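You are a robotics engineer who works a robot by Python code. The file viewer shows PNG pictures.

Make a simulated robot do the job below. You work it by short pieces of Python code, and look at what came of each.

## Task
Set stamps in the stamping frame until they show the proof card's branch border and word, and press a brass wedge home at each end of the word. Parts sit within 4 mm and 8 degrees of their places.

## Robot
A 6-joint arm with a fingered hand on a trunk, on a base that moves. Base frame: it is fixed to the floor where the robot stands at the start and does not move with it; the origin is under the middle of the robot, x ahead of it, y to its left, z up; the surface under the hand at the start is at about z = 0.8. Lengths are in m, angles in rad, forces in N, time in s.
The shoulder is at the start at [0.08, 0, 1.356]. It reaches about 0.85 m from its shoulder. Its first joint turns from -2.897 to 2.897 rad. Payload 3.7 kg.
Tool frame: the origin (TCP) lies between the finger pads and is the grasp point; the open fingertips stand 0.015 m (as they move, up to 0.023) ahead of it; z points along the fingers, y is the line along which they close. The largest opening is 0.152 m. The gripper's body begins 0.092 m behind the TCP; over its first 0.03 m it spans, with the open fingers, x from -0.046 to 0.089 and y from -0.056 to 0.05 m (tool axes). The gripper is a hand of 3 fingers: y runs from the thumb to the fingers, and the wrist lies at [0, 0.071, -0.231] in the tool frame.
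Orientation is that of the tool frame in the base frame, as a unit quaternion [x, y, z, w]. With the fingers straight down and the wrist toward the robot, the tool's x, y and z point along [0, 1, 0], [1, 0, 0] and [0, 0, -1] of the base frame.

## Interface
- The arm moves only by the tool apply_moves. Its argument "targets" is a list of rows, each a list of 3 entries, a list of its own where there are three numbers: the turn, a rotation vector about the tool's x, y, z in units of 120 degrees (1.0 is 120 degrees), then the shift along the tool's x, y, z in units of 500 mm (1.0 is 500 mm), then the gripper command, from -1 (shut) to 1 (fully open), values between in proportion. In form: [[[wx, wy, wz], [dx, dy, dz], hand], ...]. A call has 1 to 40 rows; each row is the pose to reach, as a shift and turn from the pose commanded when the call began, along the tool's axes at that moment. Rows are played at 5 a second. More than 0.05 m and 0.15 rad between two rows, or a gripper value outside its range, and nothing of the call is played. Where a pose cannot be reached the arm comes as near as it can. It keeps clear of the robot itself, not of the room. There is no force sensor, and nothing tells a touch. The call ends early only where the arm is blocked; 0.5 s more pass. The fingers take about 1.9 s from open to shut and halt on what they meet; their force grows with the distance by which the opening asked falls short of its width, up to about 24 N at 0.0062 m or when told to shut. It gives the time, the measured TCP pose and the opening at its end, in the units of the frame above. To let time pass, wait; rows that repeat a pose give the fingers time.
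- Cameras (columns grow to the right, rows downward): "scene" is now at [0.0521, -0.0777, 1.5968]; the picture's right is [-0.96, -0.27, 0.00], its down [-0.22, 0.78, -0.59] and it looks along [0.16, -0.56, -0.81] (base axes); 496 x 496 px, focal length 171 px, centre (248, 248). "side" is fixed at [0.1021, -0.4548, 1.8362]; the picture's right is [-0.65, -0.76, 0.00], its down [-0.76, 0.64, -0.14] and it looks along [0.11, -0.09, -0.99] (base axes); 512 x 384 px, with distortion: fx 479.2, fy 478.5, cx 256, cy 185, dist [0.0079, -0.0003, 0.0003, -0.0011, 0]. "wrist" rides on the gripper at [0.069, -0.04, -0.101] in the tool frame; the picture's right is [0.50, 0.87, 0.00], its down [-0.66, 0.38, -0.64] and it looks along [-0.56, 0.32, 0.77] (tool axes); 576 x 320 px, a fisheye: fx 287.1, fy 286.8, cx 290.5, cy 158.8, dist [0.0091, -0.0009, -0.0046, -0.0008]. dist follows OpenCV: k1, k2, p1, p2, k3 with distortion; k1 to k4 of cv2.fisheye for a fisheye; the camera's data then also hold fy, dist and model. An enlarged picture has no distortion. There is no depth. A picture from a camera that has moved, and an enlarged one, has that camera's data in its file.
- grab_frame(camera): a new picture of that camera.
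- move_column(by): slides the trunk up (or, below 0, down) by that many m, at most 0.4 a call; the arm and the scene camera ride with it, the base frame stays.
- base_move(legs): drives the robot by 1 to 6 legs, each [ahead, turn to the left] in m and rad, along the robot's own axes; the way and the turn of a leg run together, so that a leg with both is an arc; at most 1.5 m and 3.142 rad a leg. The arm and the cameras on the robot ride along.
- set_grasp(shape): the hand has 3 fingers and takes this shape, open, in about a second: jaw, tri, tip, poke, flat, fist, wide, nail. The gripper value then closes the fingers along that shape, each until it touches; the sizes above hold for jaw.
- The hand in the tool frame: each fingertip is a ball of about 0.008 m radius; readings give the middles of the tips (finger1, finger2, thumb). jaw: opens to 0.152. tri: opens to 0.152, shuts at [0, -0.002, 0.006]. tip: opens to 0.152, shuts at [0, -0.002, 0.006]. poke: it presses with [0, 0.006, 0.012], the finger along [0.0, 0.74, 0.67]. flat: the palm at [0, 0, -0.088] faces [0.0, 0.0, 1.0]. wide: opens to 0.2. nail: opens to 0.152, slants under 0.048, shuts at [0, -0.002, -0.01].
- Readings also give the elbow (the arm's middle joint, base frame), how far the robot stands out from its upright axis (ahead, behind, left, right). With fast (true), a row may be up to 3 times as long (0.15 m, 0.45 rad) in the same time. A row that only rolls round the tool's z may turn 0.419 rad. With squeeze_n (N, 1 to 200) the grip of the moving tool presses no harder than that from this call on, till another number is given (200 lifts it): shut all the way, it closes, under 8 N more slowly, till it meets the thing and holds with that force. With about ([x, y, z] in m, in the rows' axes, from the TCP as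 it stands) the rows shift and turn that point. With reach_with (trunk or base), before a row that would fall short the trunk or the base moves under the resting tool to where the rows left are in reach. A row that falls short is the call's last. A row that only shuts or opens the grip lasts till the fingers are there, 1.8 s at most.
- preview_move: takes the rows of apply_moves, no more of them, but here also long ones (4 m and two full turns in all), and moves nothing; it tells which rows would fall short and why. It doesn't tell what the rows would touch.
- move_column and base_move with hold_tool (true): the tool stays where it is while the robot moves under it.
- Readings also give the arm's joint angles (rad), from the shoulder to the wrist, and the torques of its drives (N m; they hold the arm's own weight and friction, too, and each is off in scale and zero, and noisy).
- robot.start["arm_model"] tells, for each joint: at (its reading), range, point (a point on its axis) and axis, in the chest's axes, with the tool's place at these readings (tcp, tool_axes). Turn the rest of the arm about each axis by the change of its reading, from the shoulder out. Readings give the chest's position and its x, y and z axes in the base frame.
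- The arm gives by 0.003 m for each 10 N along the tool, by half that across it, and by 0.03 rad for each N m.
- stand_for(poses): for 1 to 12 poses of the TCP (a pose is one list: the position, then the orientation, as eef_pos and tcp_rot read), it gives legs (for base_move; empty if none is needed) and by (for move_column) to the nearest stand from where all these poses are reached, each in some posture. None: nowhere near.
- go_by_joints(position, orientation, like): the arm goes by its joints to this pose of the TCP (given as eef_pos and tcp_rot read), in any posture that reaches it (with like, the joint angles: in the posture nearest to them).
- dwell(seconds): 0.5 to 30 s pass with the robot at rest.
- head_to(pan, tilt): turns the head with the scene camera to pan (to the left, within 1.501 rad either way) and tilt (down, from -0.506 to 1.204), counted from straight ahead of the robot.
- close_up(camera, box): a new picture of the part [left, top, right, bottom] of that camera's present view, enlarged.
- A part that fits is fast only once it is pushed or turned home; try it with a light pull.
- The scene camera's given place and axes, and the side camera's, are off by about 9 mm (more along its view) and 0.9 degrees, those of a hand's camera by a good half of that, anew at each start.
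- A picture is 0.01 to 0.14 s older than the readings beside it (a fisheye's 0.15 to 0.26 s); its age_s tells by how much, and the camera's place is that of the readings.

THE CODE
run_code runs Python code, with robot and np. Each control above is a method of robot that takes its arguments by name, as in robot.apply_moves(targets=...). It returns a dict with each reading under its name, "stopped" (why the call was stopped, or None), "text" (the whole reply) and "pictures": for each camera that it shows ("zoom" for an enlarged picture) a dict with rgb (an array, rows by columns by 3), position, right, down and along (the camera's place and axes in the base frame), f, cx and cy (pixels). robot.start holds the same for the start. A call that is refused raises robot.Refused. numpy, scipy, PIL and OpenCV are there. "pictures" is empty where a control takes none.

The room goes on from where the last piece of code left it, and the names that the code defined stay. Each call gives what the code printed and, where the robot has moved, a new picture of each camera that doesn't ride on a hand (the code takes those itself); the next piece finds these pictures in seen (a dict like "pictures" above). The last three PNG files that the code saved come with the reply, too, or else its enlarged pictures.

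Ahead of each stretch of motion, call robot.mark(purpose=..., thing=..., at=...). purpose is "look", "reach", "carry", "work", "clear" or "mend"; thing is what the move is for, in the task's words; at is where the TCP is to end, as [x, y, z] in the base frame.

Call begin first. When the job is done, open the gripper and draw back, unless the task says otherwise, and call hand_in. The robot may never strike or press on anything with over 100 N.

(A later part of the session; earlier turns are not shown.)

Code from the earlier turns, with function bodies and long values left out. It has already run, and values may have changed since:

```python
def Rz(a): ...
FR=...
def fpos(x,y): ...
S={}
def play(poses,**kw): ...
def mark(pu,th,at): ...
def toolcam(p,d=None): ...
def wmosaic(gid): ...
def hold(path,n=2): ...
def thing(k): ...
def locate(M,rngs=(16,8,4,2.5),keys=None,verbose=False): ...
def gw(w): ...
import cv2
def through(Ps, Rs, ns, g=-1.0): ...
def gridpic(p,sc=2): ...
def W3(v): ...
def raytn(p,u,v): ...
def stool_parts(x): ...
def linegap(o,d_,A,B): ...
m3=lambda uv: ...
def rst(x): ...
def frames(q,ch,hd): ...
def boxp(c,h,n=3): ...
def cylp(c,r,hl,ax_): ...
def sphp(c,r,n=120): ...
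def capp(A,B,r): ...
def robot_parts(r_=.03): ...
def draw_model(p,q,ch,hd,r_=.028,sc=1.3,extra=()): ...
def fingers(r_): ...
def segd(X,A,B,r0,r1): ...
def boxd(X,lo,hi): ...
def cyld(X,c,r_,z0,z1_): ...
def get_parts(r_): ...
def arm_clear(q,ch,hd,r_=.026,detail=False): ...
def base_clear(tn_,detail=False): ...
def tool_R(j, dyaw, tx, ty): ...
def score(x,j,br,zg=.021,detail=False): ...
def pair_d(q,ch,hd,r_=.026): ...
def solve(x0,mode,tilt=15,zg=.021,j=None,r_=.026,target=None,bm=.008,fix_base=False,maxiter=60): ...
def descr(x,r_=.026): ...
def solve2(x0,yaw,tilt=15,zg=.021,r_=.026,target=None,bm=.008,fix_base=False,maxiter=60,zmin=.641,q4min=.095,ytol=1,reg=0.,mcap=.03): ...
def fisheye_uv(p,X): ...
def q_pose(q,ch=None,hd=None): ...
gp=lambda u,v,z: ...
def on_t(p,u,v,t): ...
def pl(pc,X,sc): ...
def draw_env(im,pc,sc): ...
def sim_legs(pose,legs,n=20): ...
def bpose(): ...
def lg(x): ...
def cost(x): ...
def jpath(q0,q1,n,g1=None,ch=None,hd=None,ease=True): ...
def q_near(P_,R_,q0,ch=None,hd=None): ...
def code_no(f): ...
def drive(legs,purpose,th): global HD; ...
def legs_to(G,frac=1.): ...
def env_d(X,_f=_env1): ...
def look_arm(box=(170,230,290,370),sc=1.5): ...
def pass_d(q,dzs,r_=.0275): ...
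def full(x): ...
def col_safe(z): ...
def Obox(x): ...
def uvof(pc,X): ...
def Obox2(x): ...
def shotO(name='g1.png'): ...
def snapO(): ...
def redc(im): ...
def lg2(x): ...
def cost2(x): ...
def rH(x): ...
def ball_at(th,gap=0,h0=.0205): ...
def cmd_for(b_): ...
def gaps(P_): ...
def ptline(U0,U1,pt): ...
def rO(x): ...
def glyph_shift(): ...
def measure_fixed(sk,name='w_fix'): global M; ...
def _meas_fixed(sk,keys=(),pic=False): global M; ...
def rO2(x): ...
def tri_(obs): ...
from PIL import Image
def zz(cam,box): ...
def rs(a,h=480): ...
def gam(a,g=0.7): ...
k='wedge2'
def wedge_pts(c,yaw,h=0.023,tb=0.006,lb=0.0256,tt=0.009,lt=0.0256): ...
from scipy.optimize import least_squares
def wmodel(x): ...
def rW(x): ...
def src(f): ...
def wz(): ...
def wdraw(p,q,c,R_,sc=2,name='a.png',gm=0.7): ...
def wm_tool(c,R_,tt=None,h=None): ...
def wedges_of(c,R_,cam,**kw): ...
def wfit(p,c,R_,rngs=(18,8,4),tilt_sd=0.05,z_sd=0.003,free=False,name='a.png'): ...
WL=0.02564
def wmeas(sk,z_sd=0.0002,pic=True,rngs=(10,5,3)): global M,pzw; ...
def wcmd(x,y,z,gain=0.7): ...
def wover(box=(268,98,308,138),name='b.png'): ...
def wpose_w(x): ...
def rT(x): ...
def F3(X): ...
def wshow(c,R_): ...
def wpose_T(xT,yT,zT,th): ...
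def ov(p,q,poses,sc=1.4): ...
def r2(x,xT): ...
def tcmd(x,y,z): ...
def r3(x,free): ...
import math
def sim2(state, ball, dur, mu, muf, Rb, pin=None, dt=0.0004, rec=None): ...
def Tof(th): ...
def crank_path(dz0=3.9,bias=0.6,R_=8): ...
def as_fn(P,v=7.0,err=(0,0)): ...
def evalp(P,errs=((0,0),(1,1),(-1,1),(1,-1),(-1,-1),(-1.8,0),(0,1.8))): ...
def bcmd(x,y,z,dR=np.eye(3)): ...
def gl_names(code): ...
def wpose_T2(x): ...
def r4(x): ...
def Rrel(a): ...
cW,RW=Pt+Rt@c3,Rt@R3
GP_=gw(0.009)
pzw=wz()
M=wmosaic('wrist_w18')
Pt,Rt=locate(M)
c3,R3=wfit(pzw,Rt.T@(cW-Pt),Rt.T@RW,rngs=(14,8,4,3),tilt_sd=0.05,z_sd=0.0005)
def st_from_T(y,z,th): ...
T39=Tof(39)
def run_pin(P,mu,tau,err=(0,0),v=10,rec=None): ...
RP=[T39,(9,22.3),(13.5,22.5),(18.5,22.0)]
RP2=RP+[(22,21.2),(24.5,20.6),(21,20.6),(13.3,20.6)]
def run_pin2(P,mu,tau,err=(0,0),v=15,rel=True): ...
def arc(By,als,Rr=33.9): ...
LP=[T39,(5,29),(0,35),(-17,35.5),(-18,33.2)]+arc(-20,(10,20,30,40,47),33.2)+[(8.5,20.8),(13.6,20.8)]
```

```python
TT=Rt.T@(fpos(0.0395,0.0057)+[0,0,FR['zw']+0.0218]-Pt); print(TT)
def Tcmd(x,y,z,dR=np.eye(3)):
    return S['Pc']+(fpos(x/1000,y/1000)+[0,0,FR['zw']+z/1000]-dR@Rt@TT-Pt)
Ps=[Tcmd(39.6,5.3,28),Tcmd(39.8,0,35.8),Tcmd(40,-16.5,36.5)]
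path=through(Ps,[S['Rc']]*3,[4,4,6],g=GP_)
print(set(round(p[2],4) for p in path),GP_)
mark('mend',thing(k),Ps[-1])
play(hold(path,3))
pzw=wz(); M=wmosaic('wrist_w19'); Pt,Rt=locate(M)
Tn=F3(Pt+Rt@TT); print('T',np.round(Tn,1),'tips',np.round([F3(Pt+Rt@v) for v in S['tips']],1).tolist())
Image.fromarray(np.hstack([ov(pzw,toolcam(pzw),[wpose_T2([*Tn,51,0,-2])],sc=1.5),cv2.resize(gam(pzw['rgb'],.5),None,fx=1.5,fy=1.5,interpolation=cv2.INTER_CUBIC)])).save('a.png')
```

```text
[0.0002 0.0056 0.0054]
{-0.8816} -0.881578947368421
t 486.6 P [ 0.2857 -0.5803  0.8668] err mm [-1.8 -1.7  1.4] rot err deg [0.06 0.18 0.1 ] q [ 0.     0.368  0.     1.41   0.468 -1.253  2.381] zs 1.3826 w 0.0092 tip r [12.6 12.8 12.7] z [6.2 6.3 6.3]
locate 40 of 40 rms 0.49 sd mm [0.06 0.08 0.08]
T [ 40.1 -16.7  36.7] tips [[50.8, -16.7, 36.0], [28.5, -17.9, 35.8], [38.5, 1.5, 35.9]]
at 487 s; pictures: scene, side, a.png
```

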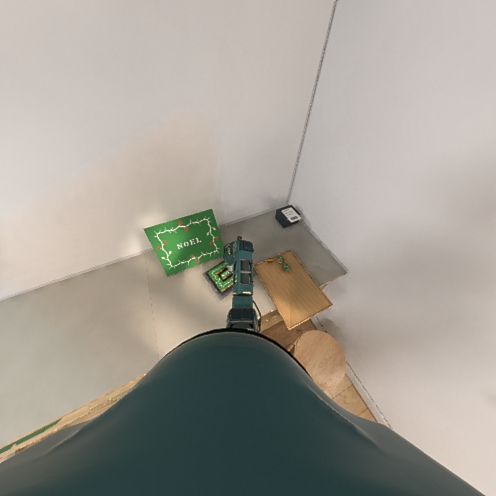

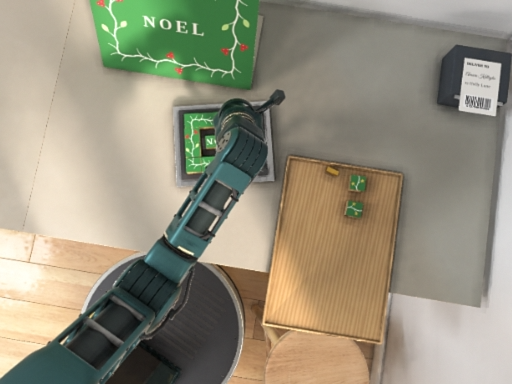

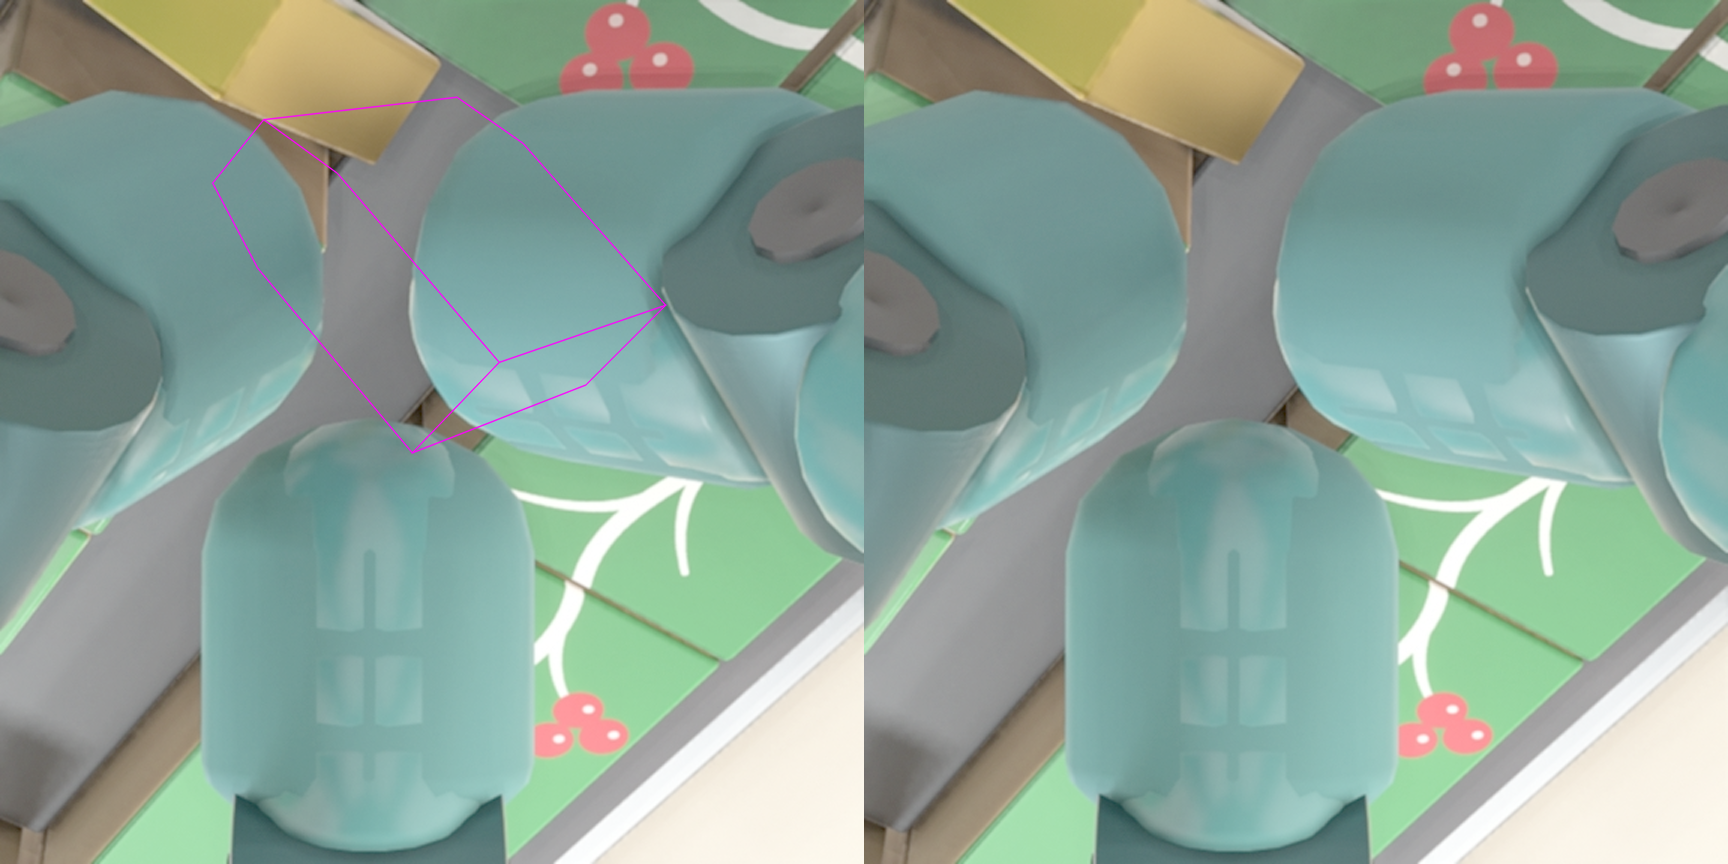

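```python
pv=zz('wrist',[240,60,340,160]); qv=toolcam(pv)
Image.fromarray(cv2.resize(gam(pv['rgb'],.6),None,fx=1.6,fy=1.6,interpolation=cv2.INTER_CUBIC)).save('b.png')
for th0,y0,z0 in ((55,2,22),(45,5,22.5)):
    c3,R3=wfit(pv,*wpose_T2([39.2,y0,z0,th0,0,0]),rngs=(25,14,8,4,3),tilt_sd=0.3,z_sd=0.001); wshow(c3,R3)
print(S['r']['text'])
```

```text
wedge in hand mm [ 11.06 -10.7    6.1 ] tilt deg [ 4.94 48.33] yaw 178.46 n 89 med 0.61 sd [0.49 0.27 0.96] [0.44 0.31 0.23] 
top [[54.5, 7.6, 46.4], [46.0, 6.8, 47.4], [44.8, -7.0, 25.8], [53.4, -6.2, 24.8]]
knee [[52.3, 20.7, 38.2], [43.7, 19.8, 39.2], [42.6, 6.0, 17.6], [51.1, 6.9, 16.6]]
foot [[49.9, 25.6, 35.2], [44.3, 25.0, 35.8], [43.2, 11.2, 14.3], [48.8, 11.8, 13.6]]
wedge in hand mm [ 12.54 -11.57   3.14] tilt deg [ 5.11 48.37] yaw 178.59 n 98 med 0.76 sd [0.4  0.18 0.77] [0.45 0.25 0.19] 
top [[56.1, 8.6, 49.3], [47.5, 7.8, 50.4], [46.1, -6.0, 28.8], [54.7, -5.2, 27.8]]
knee [[53.7, 21.7, 41.1], [45.2, 20.8, 42.2], [43.8, 7.0, 20.6], [52.3, 7.9, 19.6]]
foot [[51.4, 26.5, 38.1], [45.8, 26.0, 38.9], [44.4, 12.2, 17.3], [50.0, 12.7, 16.6]]
clock: 486.6
eef_pos: [0.2857, -0.5803, 0.8668]
tcp_rot: [-0.482, 0.876, -0.001, -0.002]
grip_width: 0.0092
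shape: jaw
fingertips: [[0.0109, 0.0063, 0.0062], [-0.0114, 0.0059, 0.0063], [0.0, -0.0127, 0.0063]]
joint angles: [0.0, 0.368, 0.0, 1.41, 0.468, -1.253, 2.381]
joint torques: [-0.69, 11.2, 0.42, 5.11, 0.22, 0.37, 0.05]
elbow: [0.1563, -0.287, 1.0761]
joints allow a turn about the tool's z of: [0.524, -1.92]
trunk travel left (down, up): [-0.743, 0.097]
robot x, y, heading: [0.0933, -0.0603, -1.297]
stands out: [0.658, 0.268, 0.304, 0.304]
chest position: [0.0911, -0.0609, 1.3826]
chest axes: [[0.2687, -0.9632, -0.0001], [0.9632, 0.2687, 0.0], [0.0, -0.0001, 1.0]]
head pan, tilt: [-0.002, 0.949]
at 487 s; pictures: b.png, a.png
```

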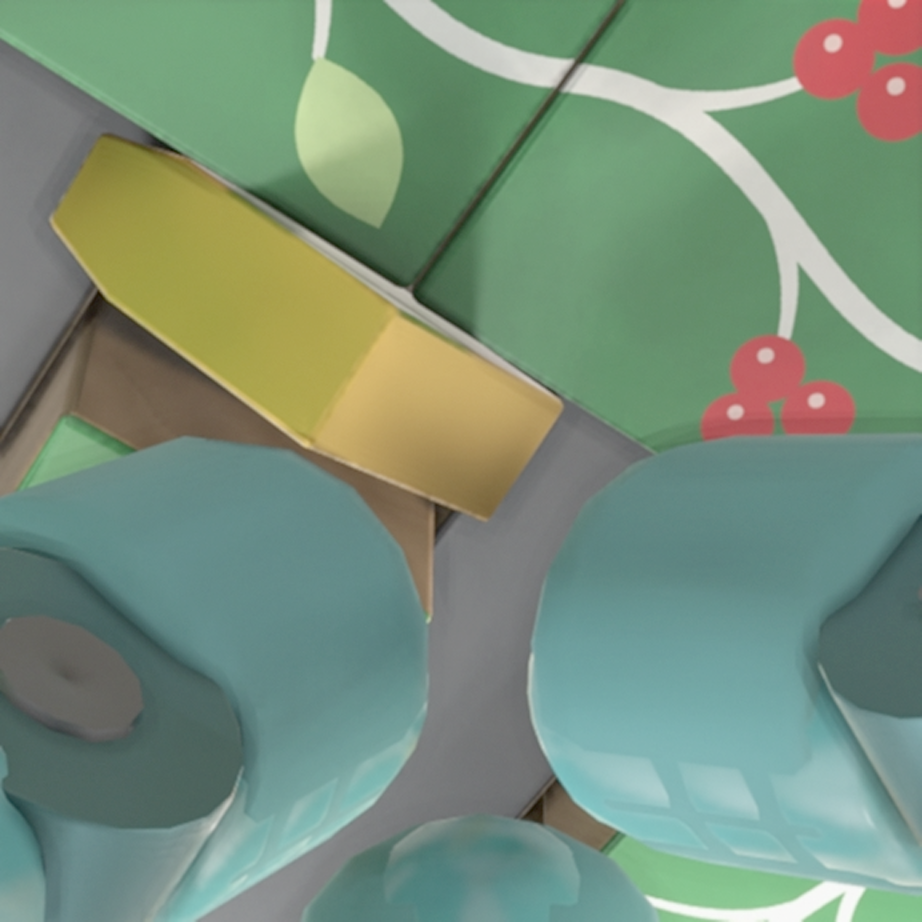

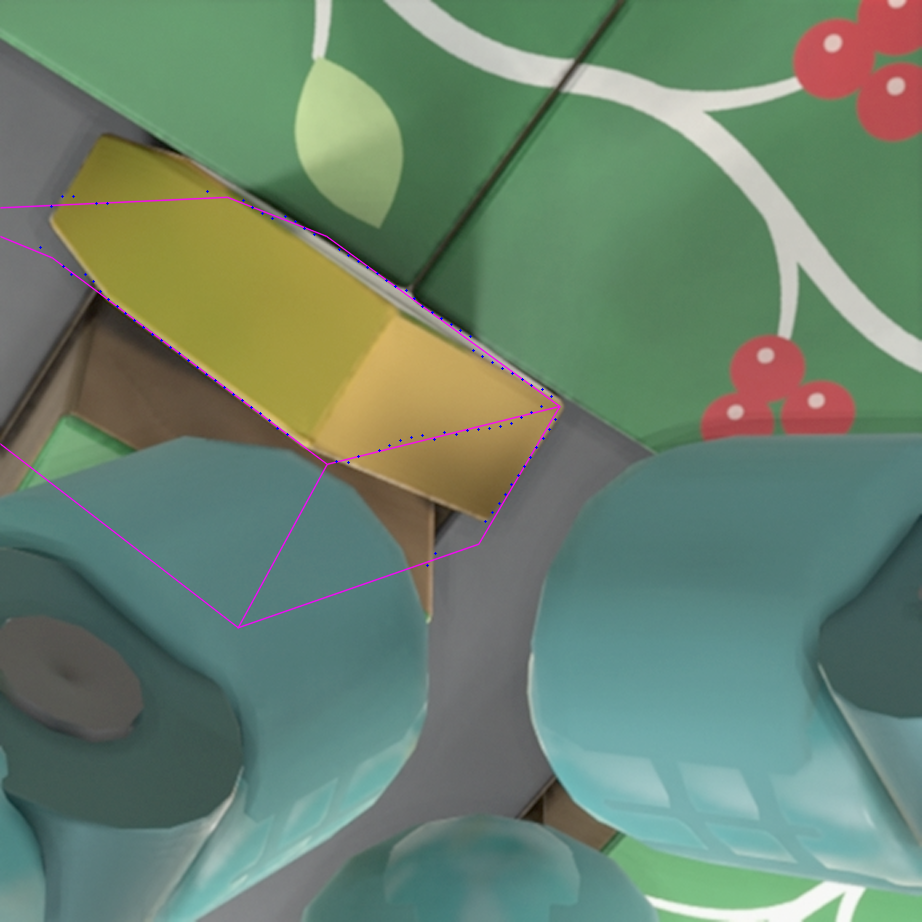

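```python
def r5(x,wz_=3):
    c,R_=wpose_T2(x); T3=wm_tool(c,R_)
    t,kn,b=[uvof(qv,a)*1.6 for a in T3]
    return np.r_[t[0]-(398,311),t[1]-(311,446),t[3]-(564,402),t[2]-(486,522),b[0]-(104,133),b[1]-(50,217),(kn[1]-(103,297))*.3,(min(F3(Pt+Rt@v)[2] for v in T3[2])+11.3)*wz_]
for wz_ in (0,3):
    s=least_squares(r5,[42,3,22,48,10,0],args=(wz_,)); print(np.round(s.x,2),np.round(s.fun,1)); WX=s.x.copy(); wshow(*wpose_T2(WX))
Image.fromarray(ov(pv,qv,[wpose_T2(WX)],sc=1.6)).save('a.png')
zc_=zz('wrist',[190,40,380,230]); Image.fromarray(rs(gam(zc_['rgb'],0.6),900)).save('b.png')
```

```text
[ 46.8    2.5   20.81  49.08 -20.16  -1.9 ] [ 0.3 -0.5 -0.4  0.5 -0.6  2.7  0.7 -2.5 -0.9 -1.8  0.3  1.6  2.2 -0.3 -0. ]
top [[50.8, 2.4, 19.3], [42.7, 2.6, 22.3], [35.5, -14.0, 4.2], [43.6, -14.3, 1.2]]
knee [[47.7, 14.2, 9.7], [39.6, 14.5, 12.6], [32.4, -2.2, -5.5], [40.5, -2.5, -8.4]]
foot [[45.1, 18.8, 6.4], [39.8, 19.0, 8.4], [32.6, 2.3, -9.7], [37.9, 2.1, -11.6]]
[ 46.85   2.52  20.92  49.09 -20.17  -1.9 ] [ 0.5 -0.5 -0.4  0.7 -0.4  2.8  0.8 -2.4 -1.1 -1.9  0.1  1.6  2.1 -0.3 -0.7]
top [[50.9, 2.4, 19.4], [42.8, 2.7, 22.4], [35.6, -14.0, 4.3], [43.7, -14.3, 1.3]]
knee [[47.8, 14.2, 9.8], [39.7, 14.5, 12.8], [32.4, -2.2, -5.3], [40.5, -2.4, -8.3]]
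foot [[45.2, 18.8, 6.6], [39.8, 19.0, 8.5], [32.6, 2.3, -9.6], [38.0, 2.2, -11.5]]
at 487 s; pictures: a.png, b.png
```

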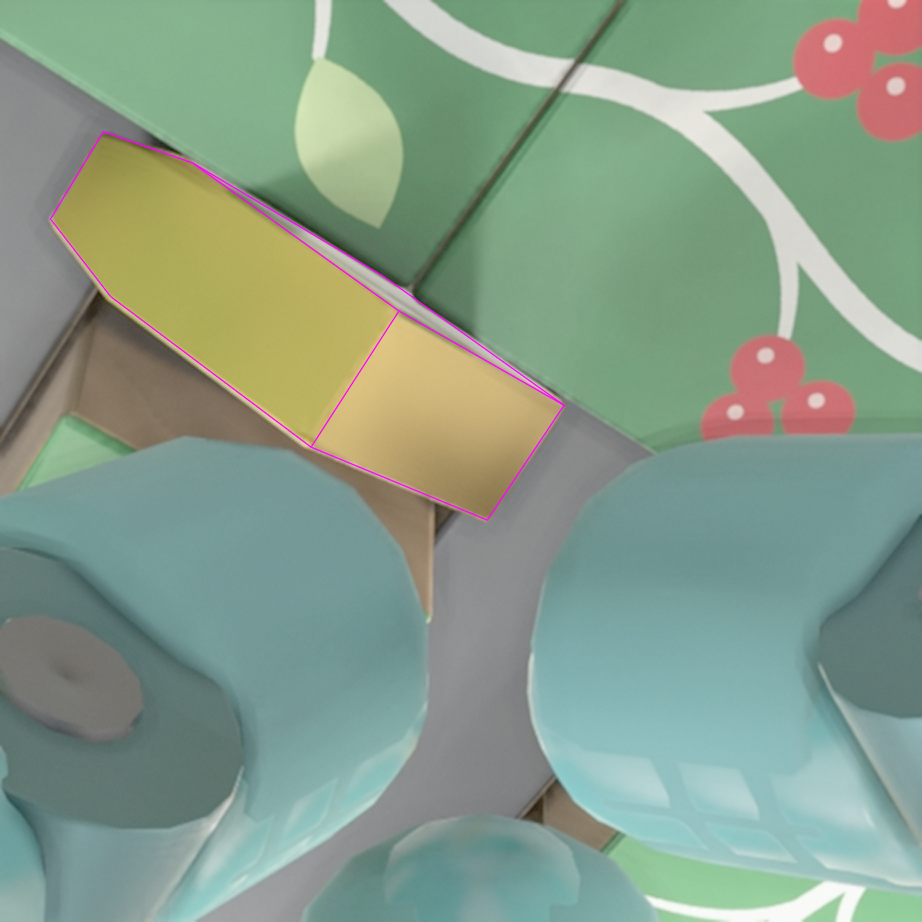

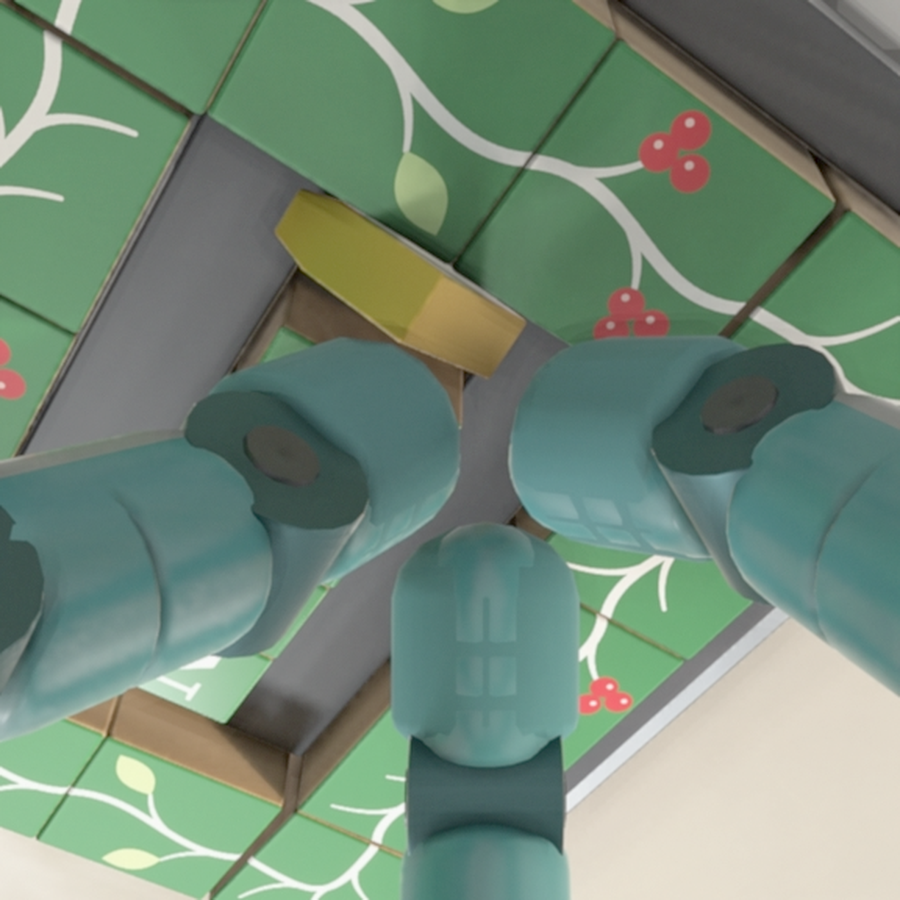

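```python
CPd=np.array([(-22,20.3),(-19.5,18.9),(-12.3,18.5),(-10.3,19.9),(-7.6,22.0),(-4.8,23.8),(-2.1,24.8),(0.3,25.0),(2.3,24.8),(-4,25.1)])
s0=(-12+10.5,-11.3+12.9,math.pi/2)
for mu in (0.1,0.15,0.22,0.3,0.4):
    o=[]
    for muf in (0.2,0.3,0.45,0.7,1.2):
        for Rb,sh in ((8,(0,0)),(10.7,(-1.65,2.3))):
            f,T_=as_fn(CPd,err=sh,v=8); r_=sim2(s0,f,T_+0.4,mu,muf,Rb)[1]; o.append('%.2f:%d/%.0f'%(muf,r_[0],r_[3]))
    print(mu,' '.join(o))
# which leans are stable at rest?
for mu in (0.1,0.15,0.22,0.3,0.4):
    print(mu,[(th,sim2(st_from_T(*Tof(th),th),None,0.6,mu,1,8)[1][0]) for th in (30,35,40,49,55,58,62)])
```

```text
0.1 0.20:28/5 0.20:28/5 0.30:28/5 0.30:28/5 0.45:28/5 0.45:28/5 0.70:28/5 0.70:28/5 1.20:28/5 1.20:28/6
0.15 0.20:36/5 0.20:37/5 0.30:34/5 0.30:33/5 0.45:39/5 0.45:30/5 0.70:28/5 0.70:28/6 1.20:28/5 1.20:28/6
0.22 0.20:37/5 0.20:37/6 0.30:35/5 0.30:33/6 0.45:43/5 0.45:30/6 0.70:38/5 0.70:38/6 1.20:43/5 1.20:43/6
0.3 0.20:37/5 0.20:37/6 0.30:36/5 0.30:34/6 0.45:46/5 0.45:39/6 0.70:41/6 0.70:41/6 1.20:46/6 1.20:46/6
0.4 0.20:38/5 0.20:38/6 0.30:37/5 0.30:36/6 0.45:47/6 0.45:47/6 0.70:47/7 0.70:47/6 1.20:50/7 1.20:50/6
0.1 [(30, 28.6), (35, 28.7), (40, 39.9), (49, 55.9), (55, 90.0), (58, 90.0), (62, 90.0)]
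0.15 [(30, 30.0), (35, 35.0), (40, 40.1), (49, 56.1), (55, 90.0), (58, 90.0), (62, 90.0)]
0.22 [(30, 30.0), (35, 35.1), (40, 40.1), (49, 56.2), (55, 90.0), (58, 90.0), (62, 90.0)]
0.3 [(30, 30.0), (35, 35.1), (40, 40.1), (49, 56.3), (55, 90.0), (58, 90.0), (62, 90.0)]
0.4 [(30, 30.0), (35, 35.1), (40, 40.1), (49, 56.4), (55, 61.6), (58, 90.0), (62, 90.0)]
at 487 s; pictures: none, as the robot has not moved
```

```python
s49=sim2(st_from_T(2.9,22.6,50),None,0.5,0.3,1,8)[0]; print(np.degrees(s49[2]),s49)
s41=st_from_T(*Tof(41),41)
def evald(P,st,mus=(0.15,0.3,0.45),mufs=(0.7,1.2),errs=((0,0),(0,.7),(0,-.7),(1,0),(-1,0))):
    for mu in mus:
        for muf in mufs:
            o=[]
            for Rb,sh in ((8,(0,0)),(10.7,(-1.65,2.7))):
                for e in errs:
                    f,T_=as_fn(np.vstack([P,P[-1]+[0,4]]),err=(e[0]+sh[0],e[1]+sh[1]),v=14); r_=sim2(st,f,T_+0.3,mu,muf,Rb)[1]; o.append('%d,%.0f/%.0f'%(r_[0],r_[1],r_[3]))
            print(mu,muf,' '.join(o))
for P in (np.array([(-9,26),(-2,26.3),(3,27.8),(9,28.8),(23,28.8)]),np.array([(-9,27),(-1,27.3),(4,28.8),(9,29.2),(23,29.0)])):
    print(P.tolist()); evald(P,s41)
```

```text
55.674353915587055 (0.9325217214895788, 5.7932538836622, 0.9717007847475913)
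[[-9.0, 26.0], [-2.0, 26.3], [3.0, 27.8], [9.0, 28.8], [23.0, 28.8]]
0.15 0.7 0,30/2 0,28/1 0,32/3 0,32/2 0,28/2 0,28/2 38,6/1 0,30/3 0,30/2 38,6/2
0.15 1.2 0,30/2 0,28/1 0,32/3 0,32/2 0,28/2 0,29/2 38,6/1 0,30/3 0,30/2 38,6/2
0.3 0.7 0,31/2 0,29/1 0,32/4 0,32/2 0,29/2 0,30/2 0,28/1 0,31/4 0,31/2 0,28/2
0.3 1.2 0,31/2 0,30/1 0,32/4 0,32/2 0,29/2 0,30/2 0,28/1 0,31/4 0,31/2 0,28/2
0.45 0.7 36,6/5 38,6/3 36,6/6 36,6/5 38,6/4 38,6/5 36,6/3 37,6/7 37,6/6 38,6/4
0.45 1.2 36,6/5 37,6/3 36,6/6 36,6/5 38,6/4 38,6/5 38,6/3 -20,30/7 36,6/6 38,6/4
[[-9.0, 27.0], [-1.0, 27.3], [4.0, 28.8], [9.0, 29.2], [23.0, 29.0]]
0.15 0.7 0,27/2 36,6/0 0,29/3 0,29/2 38,6/2 38,6/2 37,6/0 0,28/3 0,28/2 33,6/0
0.15 1.2 0,28/2 36,6/0 0,30/3 0,30/2 38,6/2 38,6/2 37,6/0 0,29/3 0,28/2 38,6/2
0.3 0.7 0,29/2 0,28/1 0,30/3 0,31/2 38,6/3 0,28/2 52,-0/1 0,30/3 0,30/2 39,6/3
0.3 1.2 0,29/2 0,28/1 0,31/3 0,31/2 39,6/3 0,28/2 53,-0/1 0,30/3 0,30/2 40,6/3
0.45 0.7 38,6/3 39,6/1 37,6/5 36,6/4 38,6/3 37,6/4 39,6/2 38,6/6 37,6/4 38,6/3
0.45 1.2 37,6/4 37,6/2 37,6/5 37,6/4 36,6/3 37,6/4 38,6/1 38,6/6 37,6/4 37,6/3
at 487 s; pictures: none, as the robot has not moved
```

```python
print(np.round(F3(Pt),1))
Rn=Rrel(0.0)
cW,RW=wpose_T2(WX); cW,RW=Pt+Rt@cW,Rt@RW
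Ps=[tcmd(44,6,39),tcmd(44.5,9.3,27.6),tcmd(42,10,27.1),tcmd(34.2,12.0,27.2)]
path=through(Ps,[Rn]*4,[4,4,2,6],g=gw(0.02)); path=[(p[0],p[1],gw(0.02)) for p in path]
def gapsW(path,r_):
    eR=Rt@S['Rc'].T
    for p in path:
        Pp=p[0]+(Pt-S['Pc']); Rp=eR@p[1]; V=[]
        for v in ([.866*r_,.5*r_,.004],[-.866*r_,.5*r_,.004],[0,-r_,.004]):
            l=RW.T@(Pp+Rp@v-cW)*1000
            V.append(round(float(np.linalg.norm(np.maximum([abs(l[0])-4.5,abs(l[1])-12.9,l[2]],0))-10.7),1))
        print(np.round(F3(Pp),1),V)
gapsW(path,0.0215)
```

```text
[ 39.4 -11.2  42.1]
[41.  -5.4 41.9] [16.4, 20.2, 9.8]
[42.4 -0.3 41.2] [13.6, 16.6, 12.4]
[43.5  3.7 40.2] [11.5, 13.7, 14.2]
[44.  6. 39.] [10.0, 11.9, 14.9]
[44.3  7.2 36.6] [8.0, 9.9, 13.9]
[44.6  8.  32.9] [5.5, 7.6, 11.8]
[44.7  8.7 29.4] [3.6, 5.8, 9.8]
[44.5  9.3 27.6] [2.6, 5.3, 8.8]
[43.5  9.7 27.2] [1.4, 6.1, 8.6]
[42.  10.  27.1] [-0.0, 7.5, 8.3]
[40.7 10.3 27.1] [-1.2, 8.7, 8.3]
[39.4 10.7 27.1] [-2.4, 9.9, 8.4]
[38.2 11.  27.1] [-3.6, 11.1, 8.6]
[36.8 11.3 27.1] [-4.7, 12.4, 8.8]
[35.5 11.7 27.2] [-5.7, 13.6, 9.2]
[34.2 12.  27.2] [-6.4, 14.9, 9.6]
at 487 s; pictures: none, as the robot has not moved
```

```python
mark('mend',thing(k),Ps[-1])
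play(hold(path,3))
pzw=wz(); M=wmosaic('wrist_w20'); Pt,Rt=locate(M)
print('tcp',np.round(F3(Pt),1),'tips',np.round([F3(Pt+Rt@v) for v in S['tips']],1).tolist())
Image.fromarray(np.hstack([ov(pzw,toolcam(pzw),[wpose_T2([37.5,5,22.3,45,-4,0])],sc=1.5),cv2.resize(gam(pzw['rgb'],.5),None,fx=1.5,fy=1.5,interpolation=cv2.INTER_CUBIC)])).save('a.png')
zc_=zz('wrist',[190,60,380,250]); Image.fromarray(rs(gam(zc_['rgb'],0.6),900)).save('b.png')
```

```text
t 490.5 P [ 0.3077 -0.5898  0.852 ] err mm [-1.5 -1.5  1.5] rot err deg [-0.03  0.08 -0.01] q [-0.051  0.408  0.     1.29   0.419 -1.131  2.463] zs 1.3826 w 0.0205 tip r [18.4 18.2 18.7] z [5.8 6.5 6.5]
locate 40 of 40 rms 0.6 sd mm [0.06 0.05 0.07]
tcp [34.2 11.6 27. ] tips [[50.4, 2.8, 21.2], [18.2, 2.9, 20.5], [34.4, 30.3, 20.5]]
at 491 s; pictures: scene, side, a.png, b.png
```

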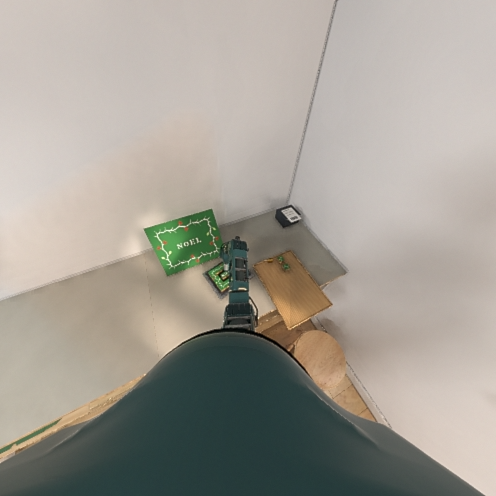

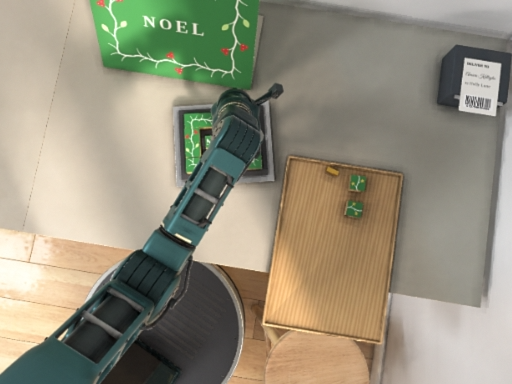

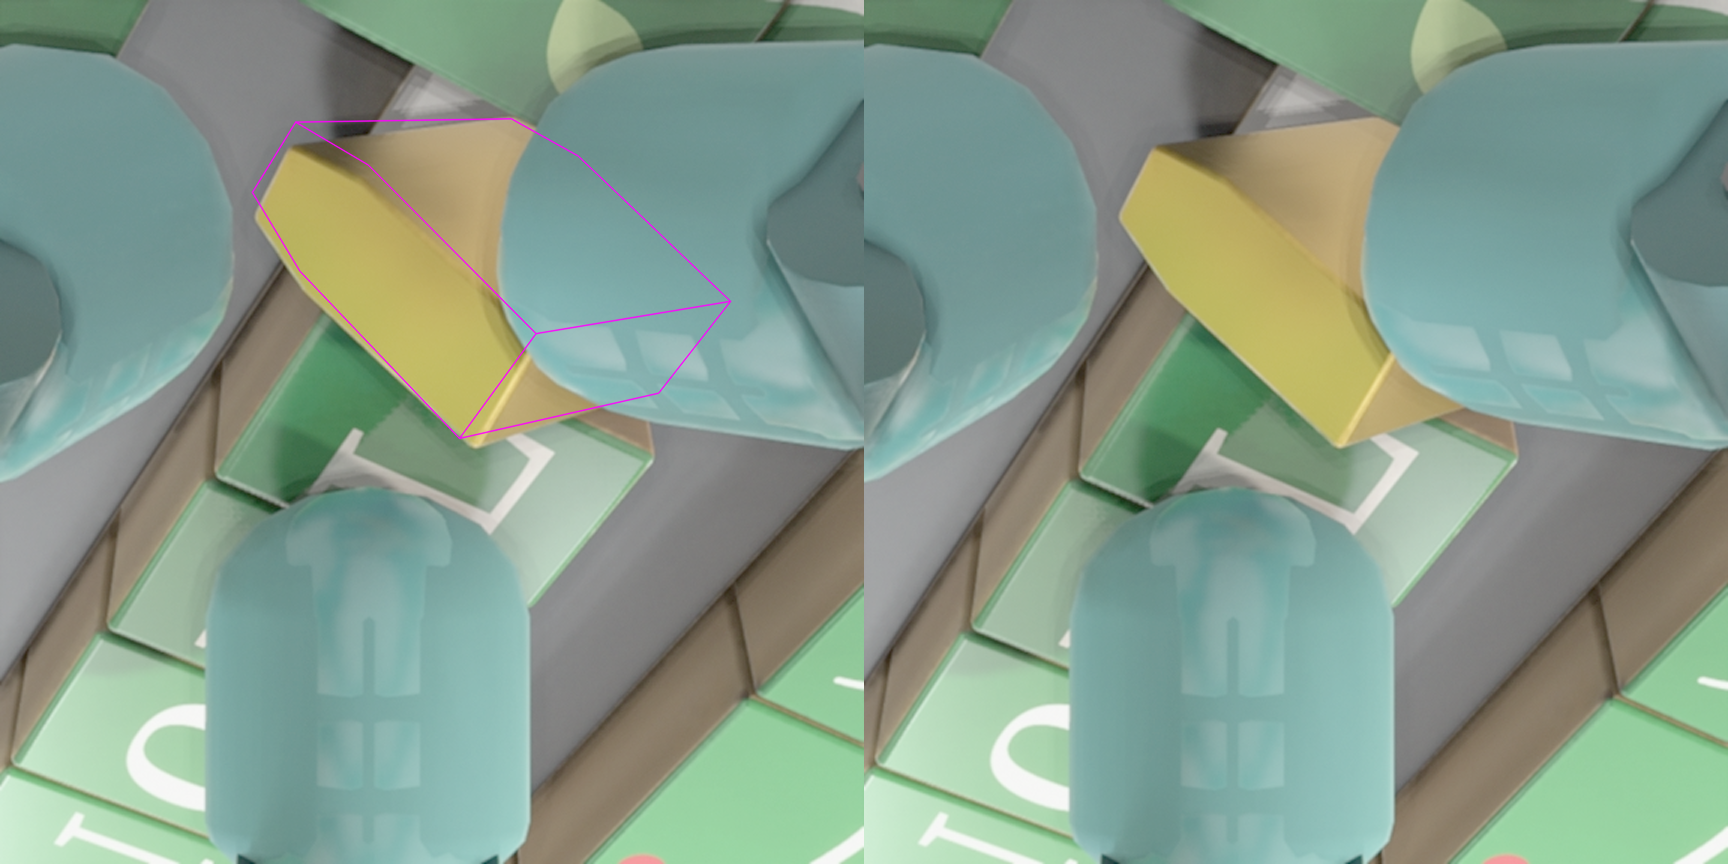

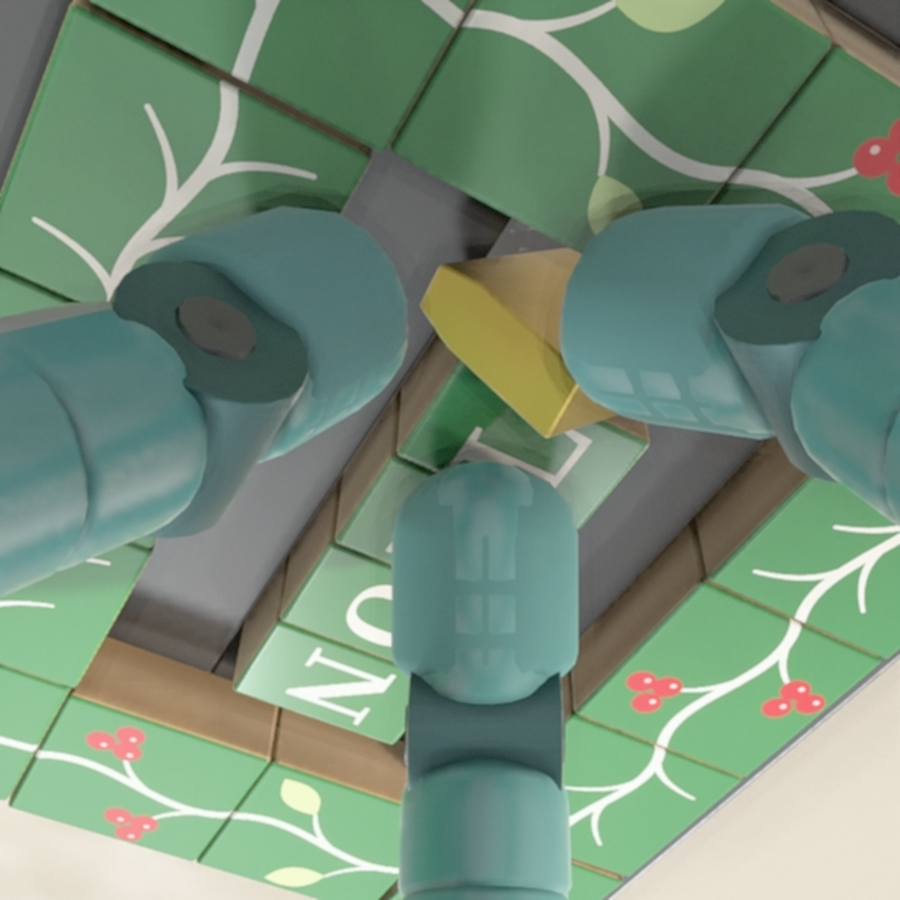

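```python
c3,R3=wfit(pzw,*wpose_T2([37.2,4,22.5,48,-4,2]),rngs=(14,8,4,3),tilt_sd=0.2,z_sd=0.0007); wshow(c3,R3)
cW,RW=Pt+Rt@c3,Rt@R3
def wstate(cW,RW):
    Rf=Rz(FR['yaw']+np.pi).T@RW; T_=F3(cW-RW[:,1]*WL/2)
    th=np.degrees(np.arctan2(-Rf[2,1],Rf[2,2])); print('T',np.round(T_,1),'lean',round(th,1),'roll',round(np.degrees(np.arcsin(Rf[2,0])),1),'yaw',round(np.degrees(np.arctan2(Rf[1,0],Rf[0,0])),1))
wstate(cW,RW)
for nm,v,Rb in (('R8',S['tips'][0],8),('R10.7',np.array([.866*.0217,.5*.0217,.004]),10.7)):
    l=RW.T@(Pt+Rt@v-cW)*1000; print(nm,np.round(l,1),round(float(np.linalg.norm(np.maximum([abs(l[0])-4.4,abs(l[1])-12.85,l[2]],0))-Rb),2))
```

```text
wedge in hand mm [ 3.19 16.37 14.06] tilt deg [ 6.02 41.17] yaw 175.05 n 93 med 0.29 sd [0.25 0.11 0.33] [0.36 0.19 0.44] 
top [[41.5, 4.5, 22.0], [32.9, 3.7, 22.5], [33.3, -14.0, 4.0], [41.9, -13.2, 3.4]]
knee [[39.9, 15.7, 11.2], [31.3, 14.9, 11.8], [31.7, -2.8, -6.8], [40.2, -2.0, -7.3]]
foot [[37.8, 19.9, 7.2], [32.1, 19.4, 7.6], [32.5, 1.7, -11.0], [38.2, 2.2, -11.3]]
T [37.2  4.1 22.2] lean 46.4 roll 3.5 yaw 5.0
R8 [-13.1 -11.    1.6] 0.82
R10.7 [-15.4 -10.9   4.6] 1.19
at 491 s; pictures: a.png
```

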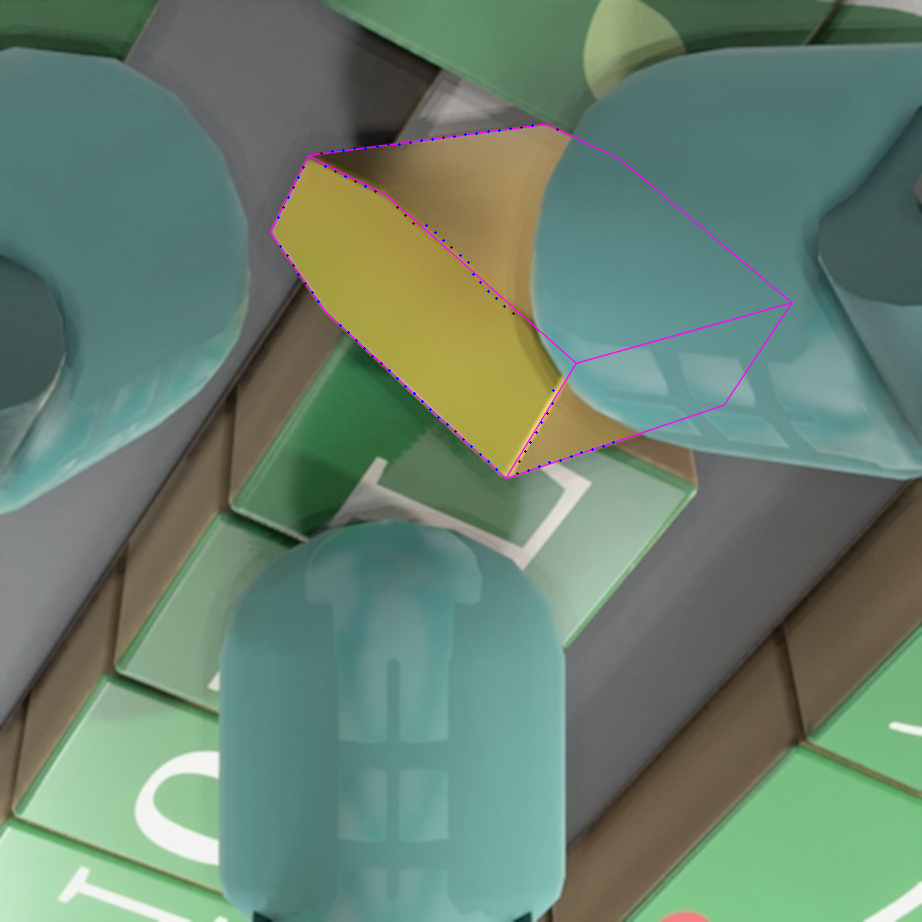

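```python
Rn=Rrel(3.0)
Pa=tcmd(37.3,9.2,26.5)
mark('mend',thing(k),Pa)
play(hold([(p[0],p[1],gw(0.0165)) for p in through([Pa],[Rn],[4])],3))
pzw=wz(); M=wmosaic('wrist_w21'); Pt,Rt=locate(M)
c3,R3=wfit(pzw,Rt.T@(cW-Pt),Rt.T@RW,rngs=(14,8,4,3),tilt_sd=0.1,z_sd=0.0005); cW,RW=Pt+Rt@c3,Rt@R3; wstate(cW,RW)
print('tcp',np.round(F3(Pt),1),'tips',np.round([F3(Pt+Rt@v) for v in S['tips']],1).tolist())
```

```text
t 492.3 P [ 0.3043 -0.592   0.8507] err mm [-1.1 -2.7  0.8] rot err deg [ 0.03  0.03 -0.16] q [-0.037  0.415  0.     1.278  0.454 -1.152  2.396] zs 1.3826 w 0.0164 tip r [18.5 17.9 15.8] z [6.  5.9 6.5]
locate 35 of 36 rms 0.71 sd mm [0.06 0.06 0.09]
wedge in hand mm [-2.4  16.78 14.99] tilt deg [-1.41 44.87] yaw -178.38 n 94 med 0.5 sd [0.24 0.11 0.25] [0.27 0.38 0.57] 
T [35.2  0.9 22. ] lean 51.6 roll -0.3 yaw 1.3
tcp [37.   9.8 26.9] tips [[53.2, 0.9, 21.0], [22.0, -0.0, 21.0], [37.0, 25.7, 20.4]]
at 492 s; pictures: scene, side, a.png
```

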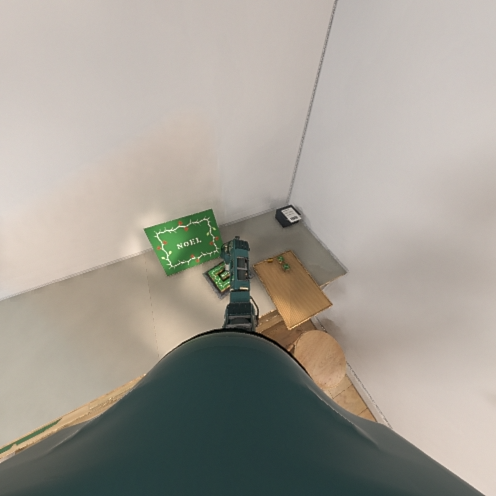

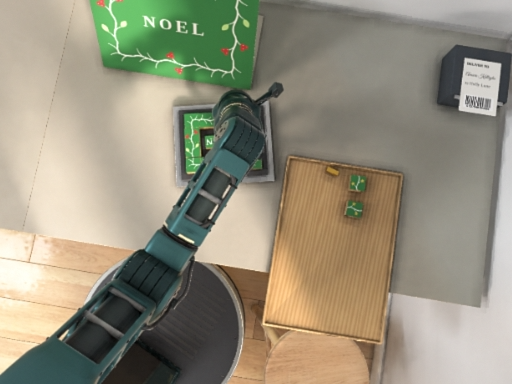

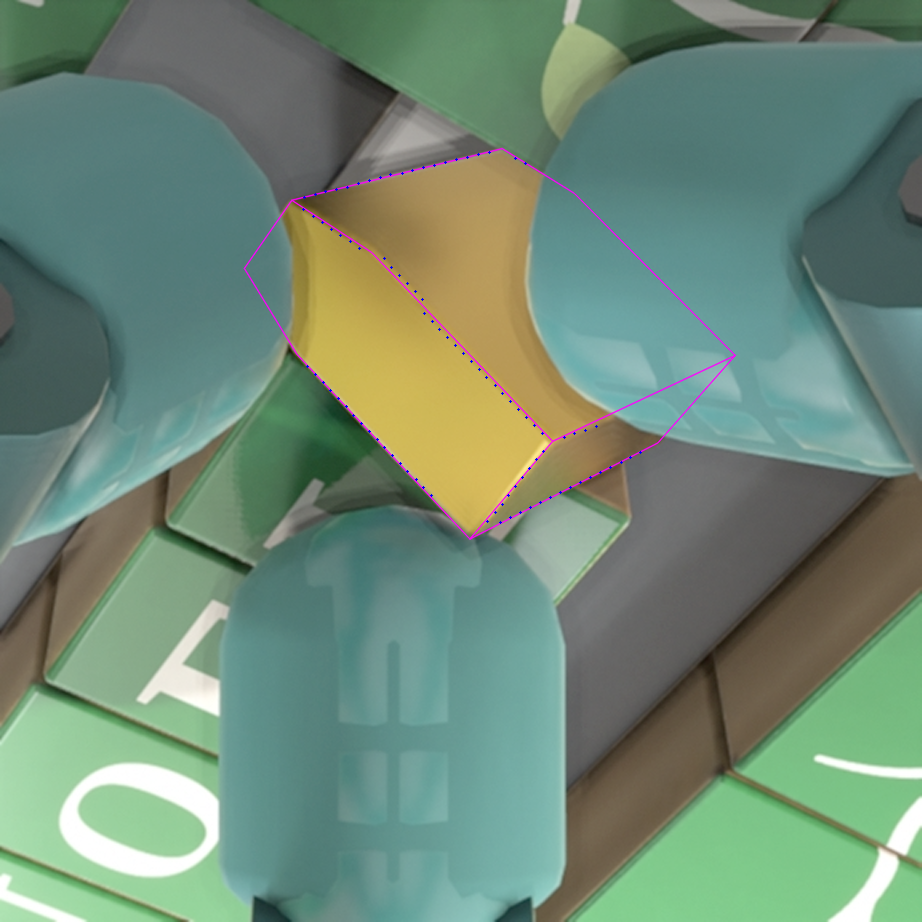

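```python
pzw=wz(); c3,R3=wfit(pzw,c3,R3,rngs=(8,4,3),tilt_sd=0.1,z_sd=0.0005,name=None); cW,RW=Pt+Rt@c3,Rt@R3; wstate(cW,RW); wshow(c3,R3)
Tq=F3(cW-RW[:,1]*WL/2)
assert abs(Tq[1]-0.9)<1.0
Rn=Rrel(1.5)
Pa=tcmd(35.0,5.9,26.6)
mark('mend',thing(k),Pa)
play(hold([(p[0],p[1],gw(0.0165)) for p in through([Pa],[Rn],[3])],3))
pzw=wz(); M=wmosaic('wrist_w22'); Pt,Rt=locate(M)
c3,R3=wfit(pzw,Rt.T@(cW-Pt),Rt.T@RW,rngs=(14,8,4,3),tilt_sd=0.1,z_sd=0.0005); cW,RW=Pt+Rt@c3,Rt@R3; wstate(cW,RW)
print('tcp',np.round(F3(Pt),1),'tips',np.round([F3(Pt+Rt@v) for v in S['tips']],1).tolist())
```

```text
wedge in hand mm [-2.45 16.8  15.05] tilt deg [-1.5  44.86] yaw -178.31 n 94 med 0.5 sd [0.23 0.1  0.23] [0.28 0.37 0.58] 
T [35.1  0.9 21.9] lean 51.6 roll -0.4 yaw 1.2
top [[39.5, 1.0, 21.9], [30.8, 0.8, 21.9], [31.3, -15.1, 1.8], [39.9, -14.9, 1.9]]
knee [[39.3, 13.2, 12.2], [30.6, 13.0, 12.2], [31.1, -2.9, -7.9], [39.7, -2.7, -7.8]]
foot [[37.7, 17.9, 8.5], [32.0, 17.8, 8.5], [32.5, 1.8, -11.6], [38.2, 1.9, -11.6]]
t 493.6 P [ 0.3019 -0.5867  0.8504] err mm [-1.5 -1.3  0.8] rot err deg [-0.23  0.26  0.32] q [-0.037  0.4    0.     1.302  0.442 -1.152  2.419] zs 1.3826 w 0.0166 tip r [16.  16.5 15.8] z [6.5 6.3 6.5]
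locate 37 of 39 rms 0.69 sd mm [0.06 0.06 0.07]
wedge in hand mm [-0.32 13.16 14.56] tilt deg [ 0.02 44.94] yaw -179.92 n 94 med 0.24 sd [0.21 0.11 0.27] [0.23 0.22 0.38] 
T [35.4  0.9 22.1] lean 51.7 roll 0.0 yaw 1.7
tcp [35.5  6.2 26.6] tips [[49.2, -1.9, 20.1], [21.1, -1.9, 20.2], [35.8, 22.0, 20.1]]
at 494 s; pictures: scene, side, a.png
```

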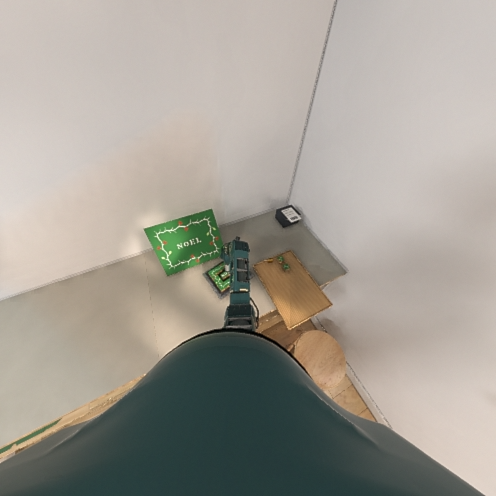

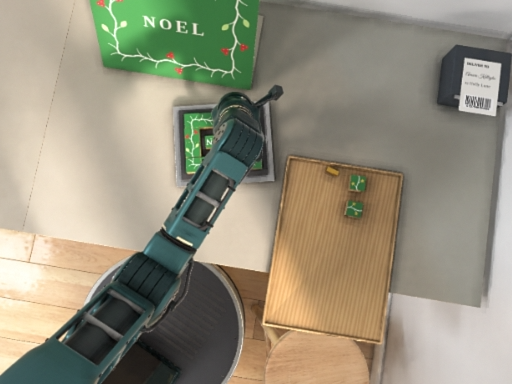

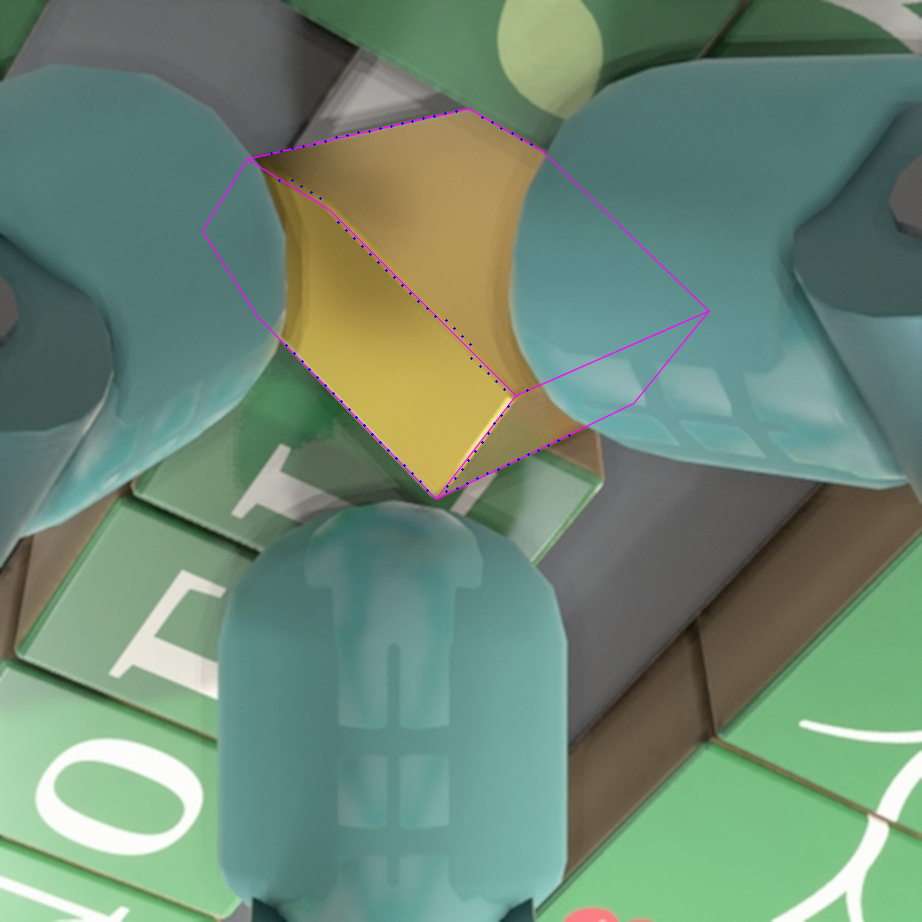

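```python
GP_=gw(0.009)
t0_=F3(Pt); Rn=Rrel(0.0); Rc0=S['Rc'].copy()
mark('mend',thing(k),tcmd(38.5,t0_[1]+22,t0_[2]+2.1))
Ps=[tcmd(35.5,t0_[1]+4,t0_[2]+0.6),tcmd(36,t0_[1]+9,t0_[2]+2.2),tcmd(37.2,t0_[1]+15,t0_[2]+2.9),tcmd(38.5,t0_[1]+22,t0_[2]+2.1)]
path=[(p[0],p[1],GP_) for p in through(Ps,[Rc0,Rc0,Rn,Rn],[3,3,3,4])]
play([(S['Pc'],S['Rc'],GP_)]*2+hold(path,2),squeeze_n=3)
pzw=wz(); M=wmosaic('wrist_w23'); Pt,Rt=locate(M)
print('tcp',np.round(F3(Pt),1),'tips',np.round([F3(Pt+Rt@v) for v in S['tips']],1).tolist())
Image.fromarray(np.hstack([ov(pzw,toolcam(pzw),[wpose_T2([38.5,22.8,22,0,0,0])],sc=1.5),cv2.resize(gam(pzw['rgb'],.5),None,fx=1.5,fy=1.5,interpolation=cv2.INTER_CUBIC)])).save('a.png')
```

```text
t 498.2 P [ 0.3168 -0.6035  0.8528] err mm [-2.5 -2.6  1.1] rot err deg [-0.2  -0.14 -0.08] q [-0.061  0.464  0.     1.206  0.422 -1.098  2.466] zs 1.3826 w 0.0122 tip r [11.7 11.6 11.7] z [3.7 3.5 4.7]
locate 34 of 35 rms 0.62 sd mm [0.08 0.06 0.12]
tcp [39.1 28.  29.4] tips [[49.1, 22.0, 25.7], [28.9, 22.2, 26.0], [39.1, 39.7, 24.8]]
at 498 s; pictures: scene, side, a.png
```

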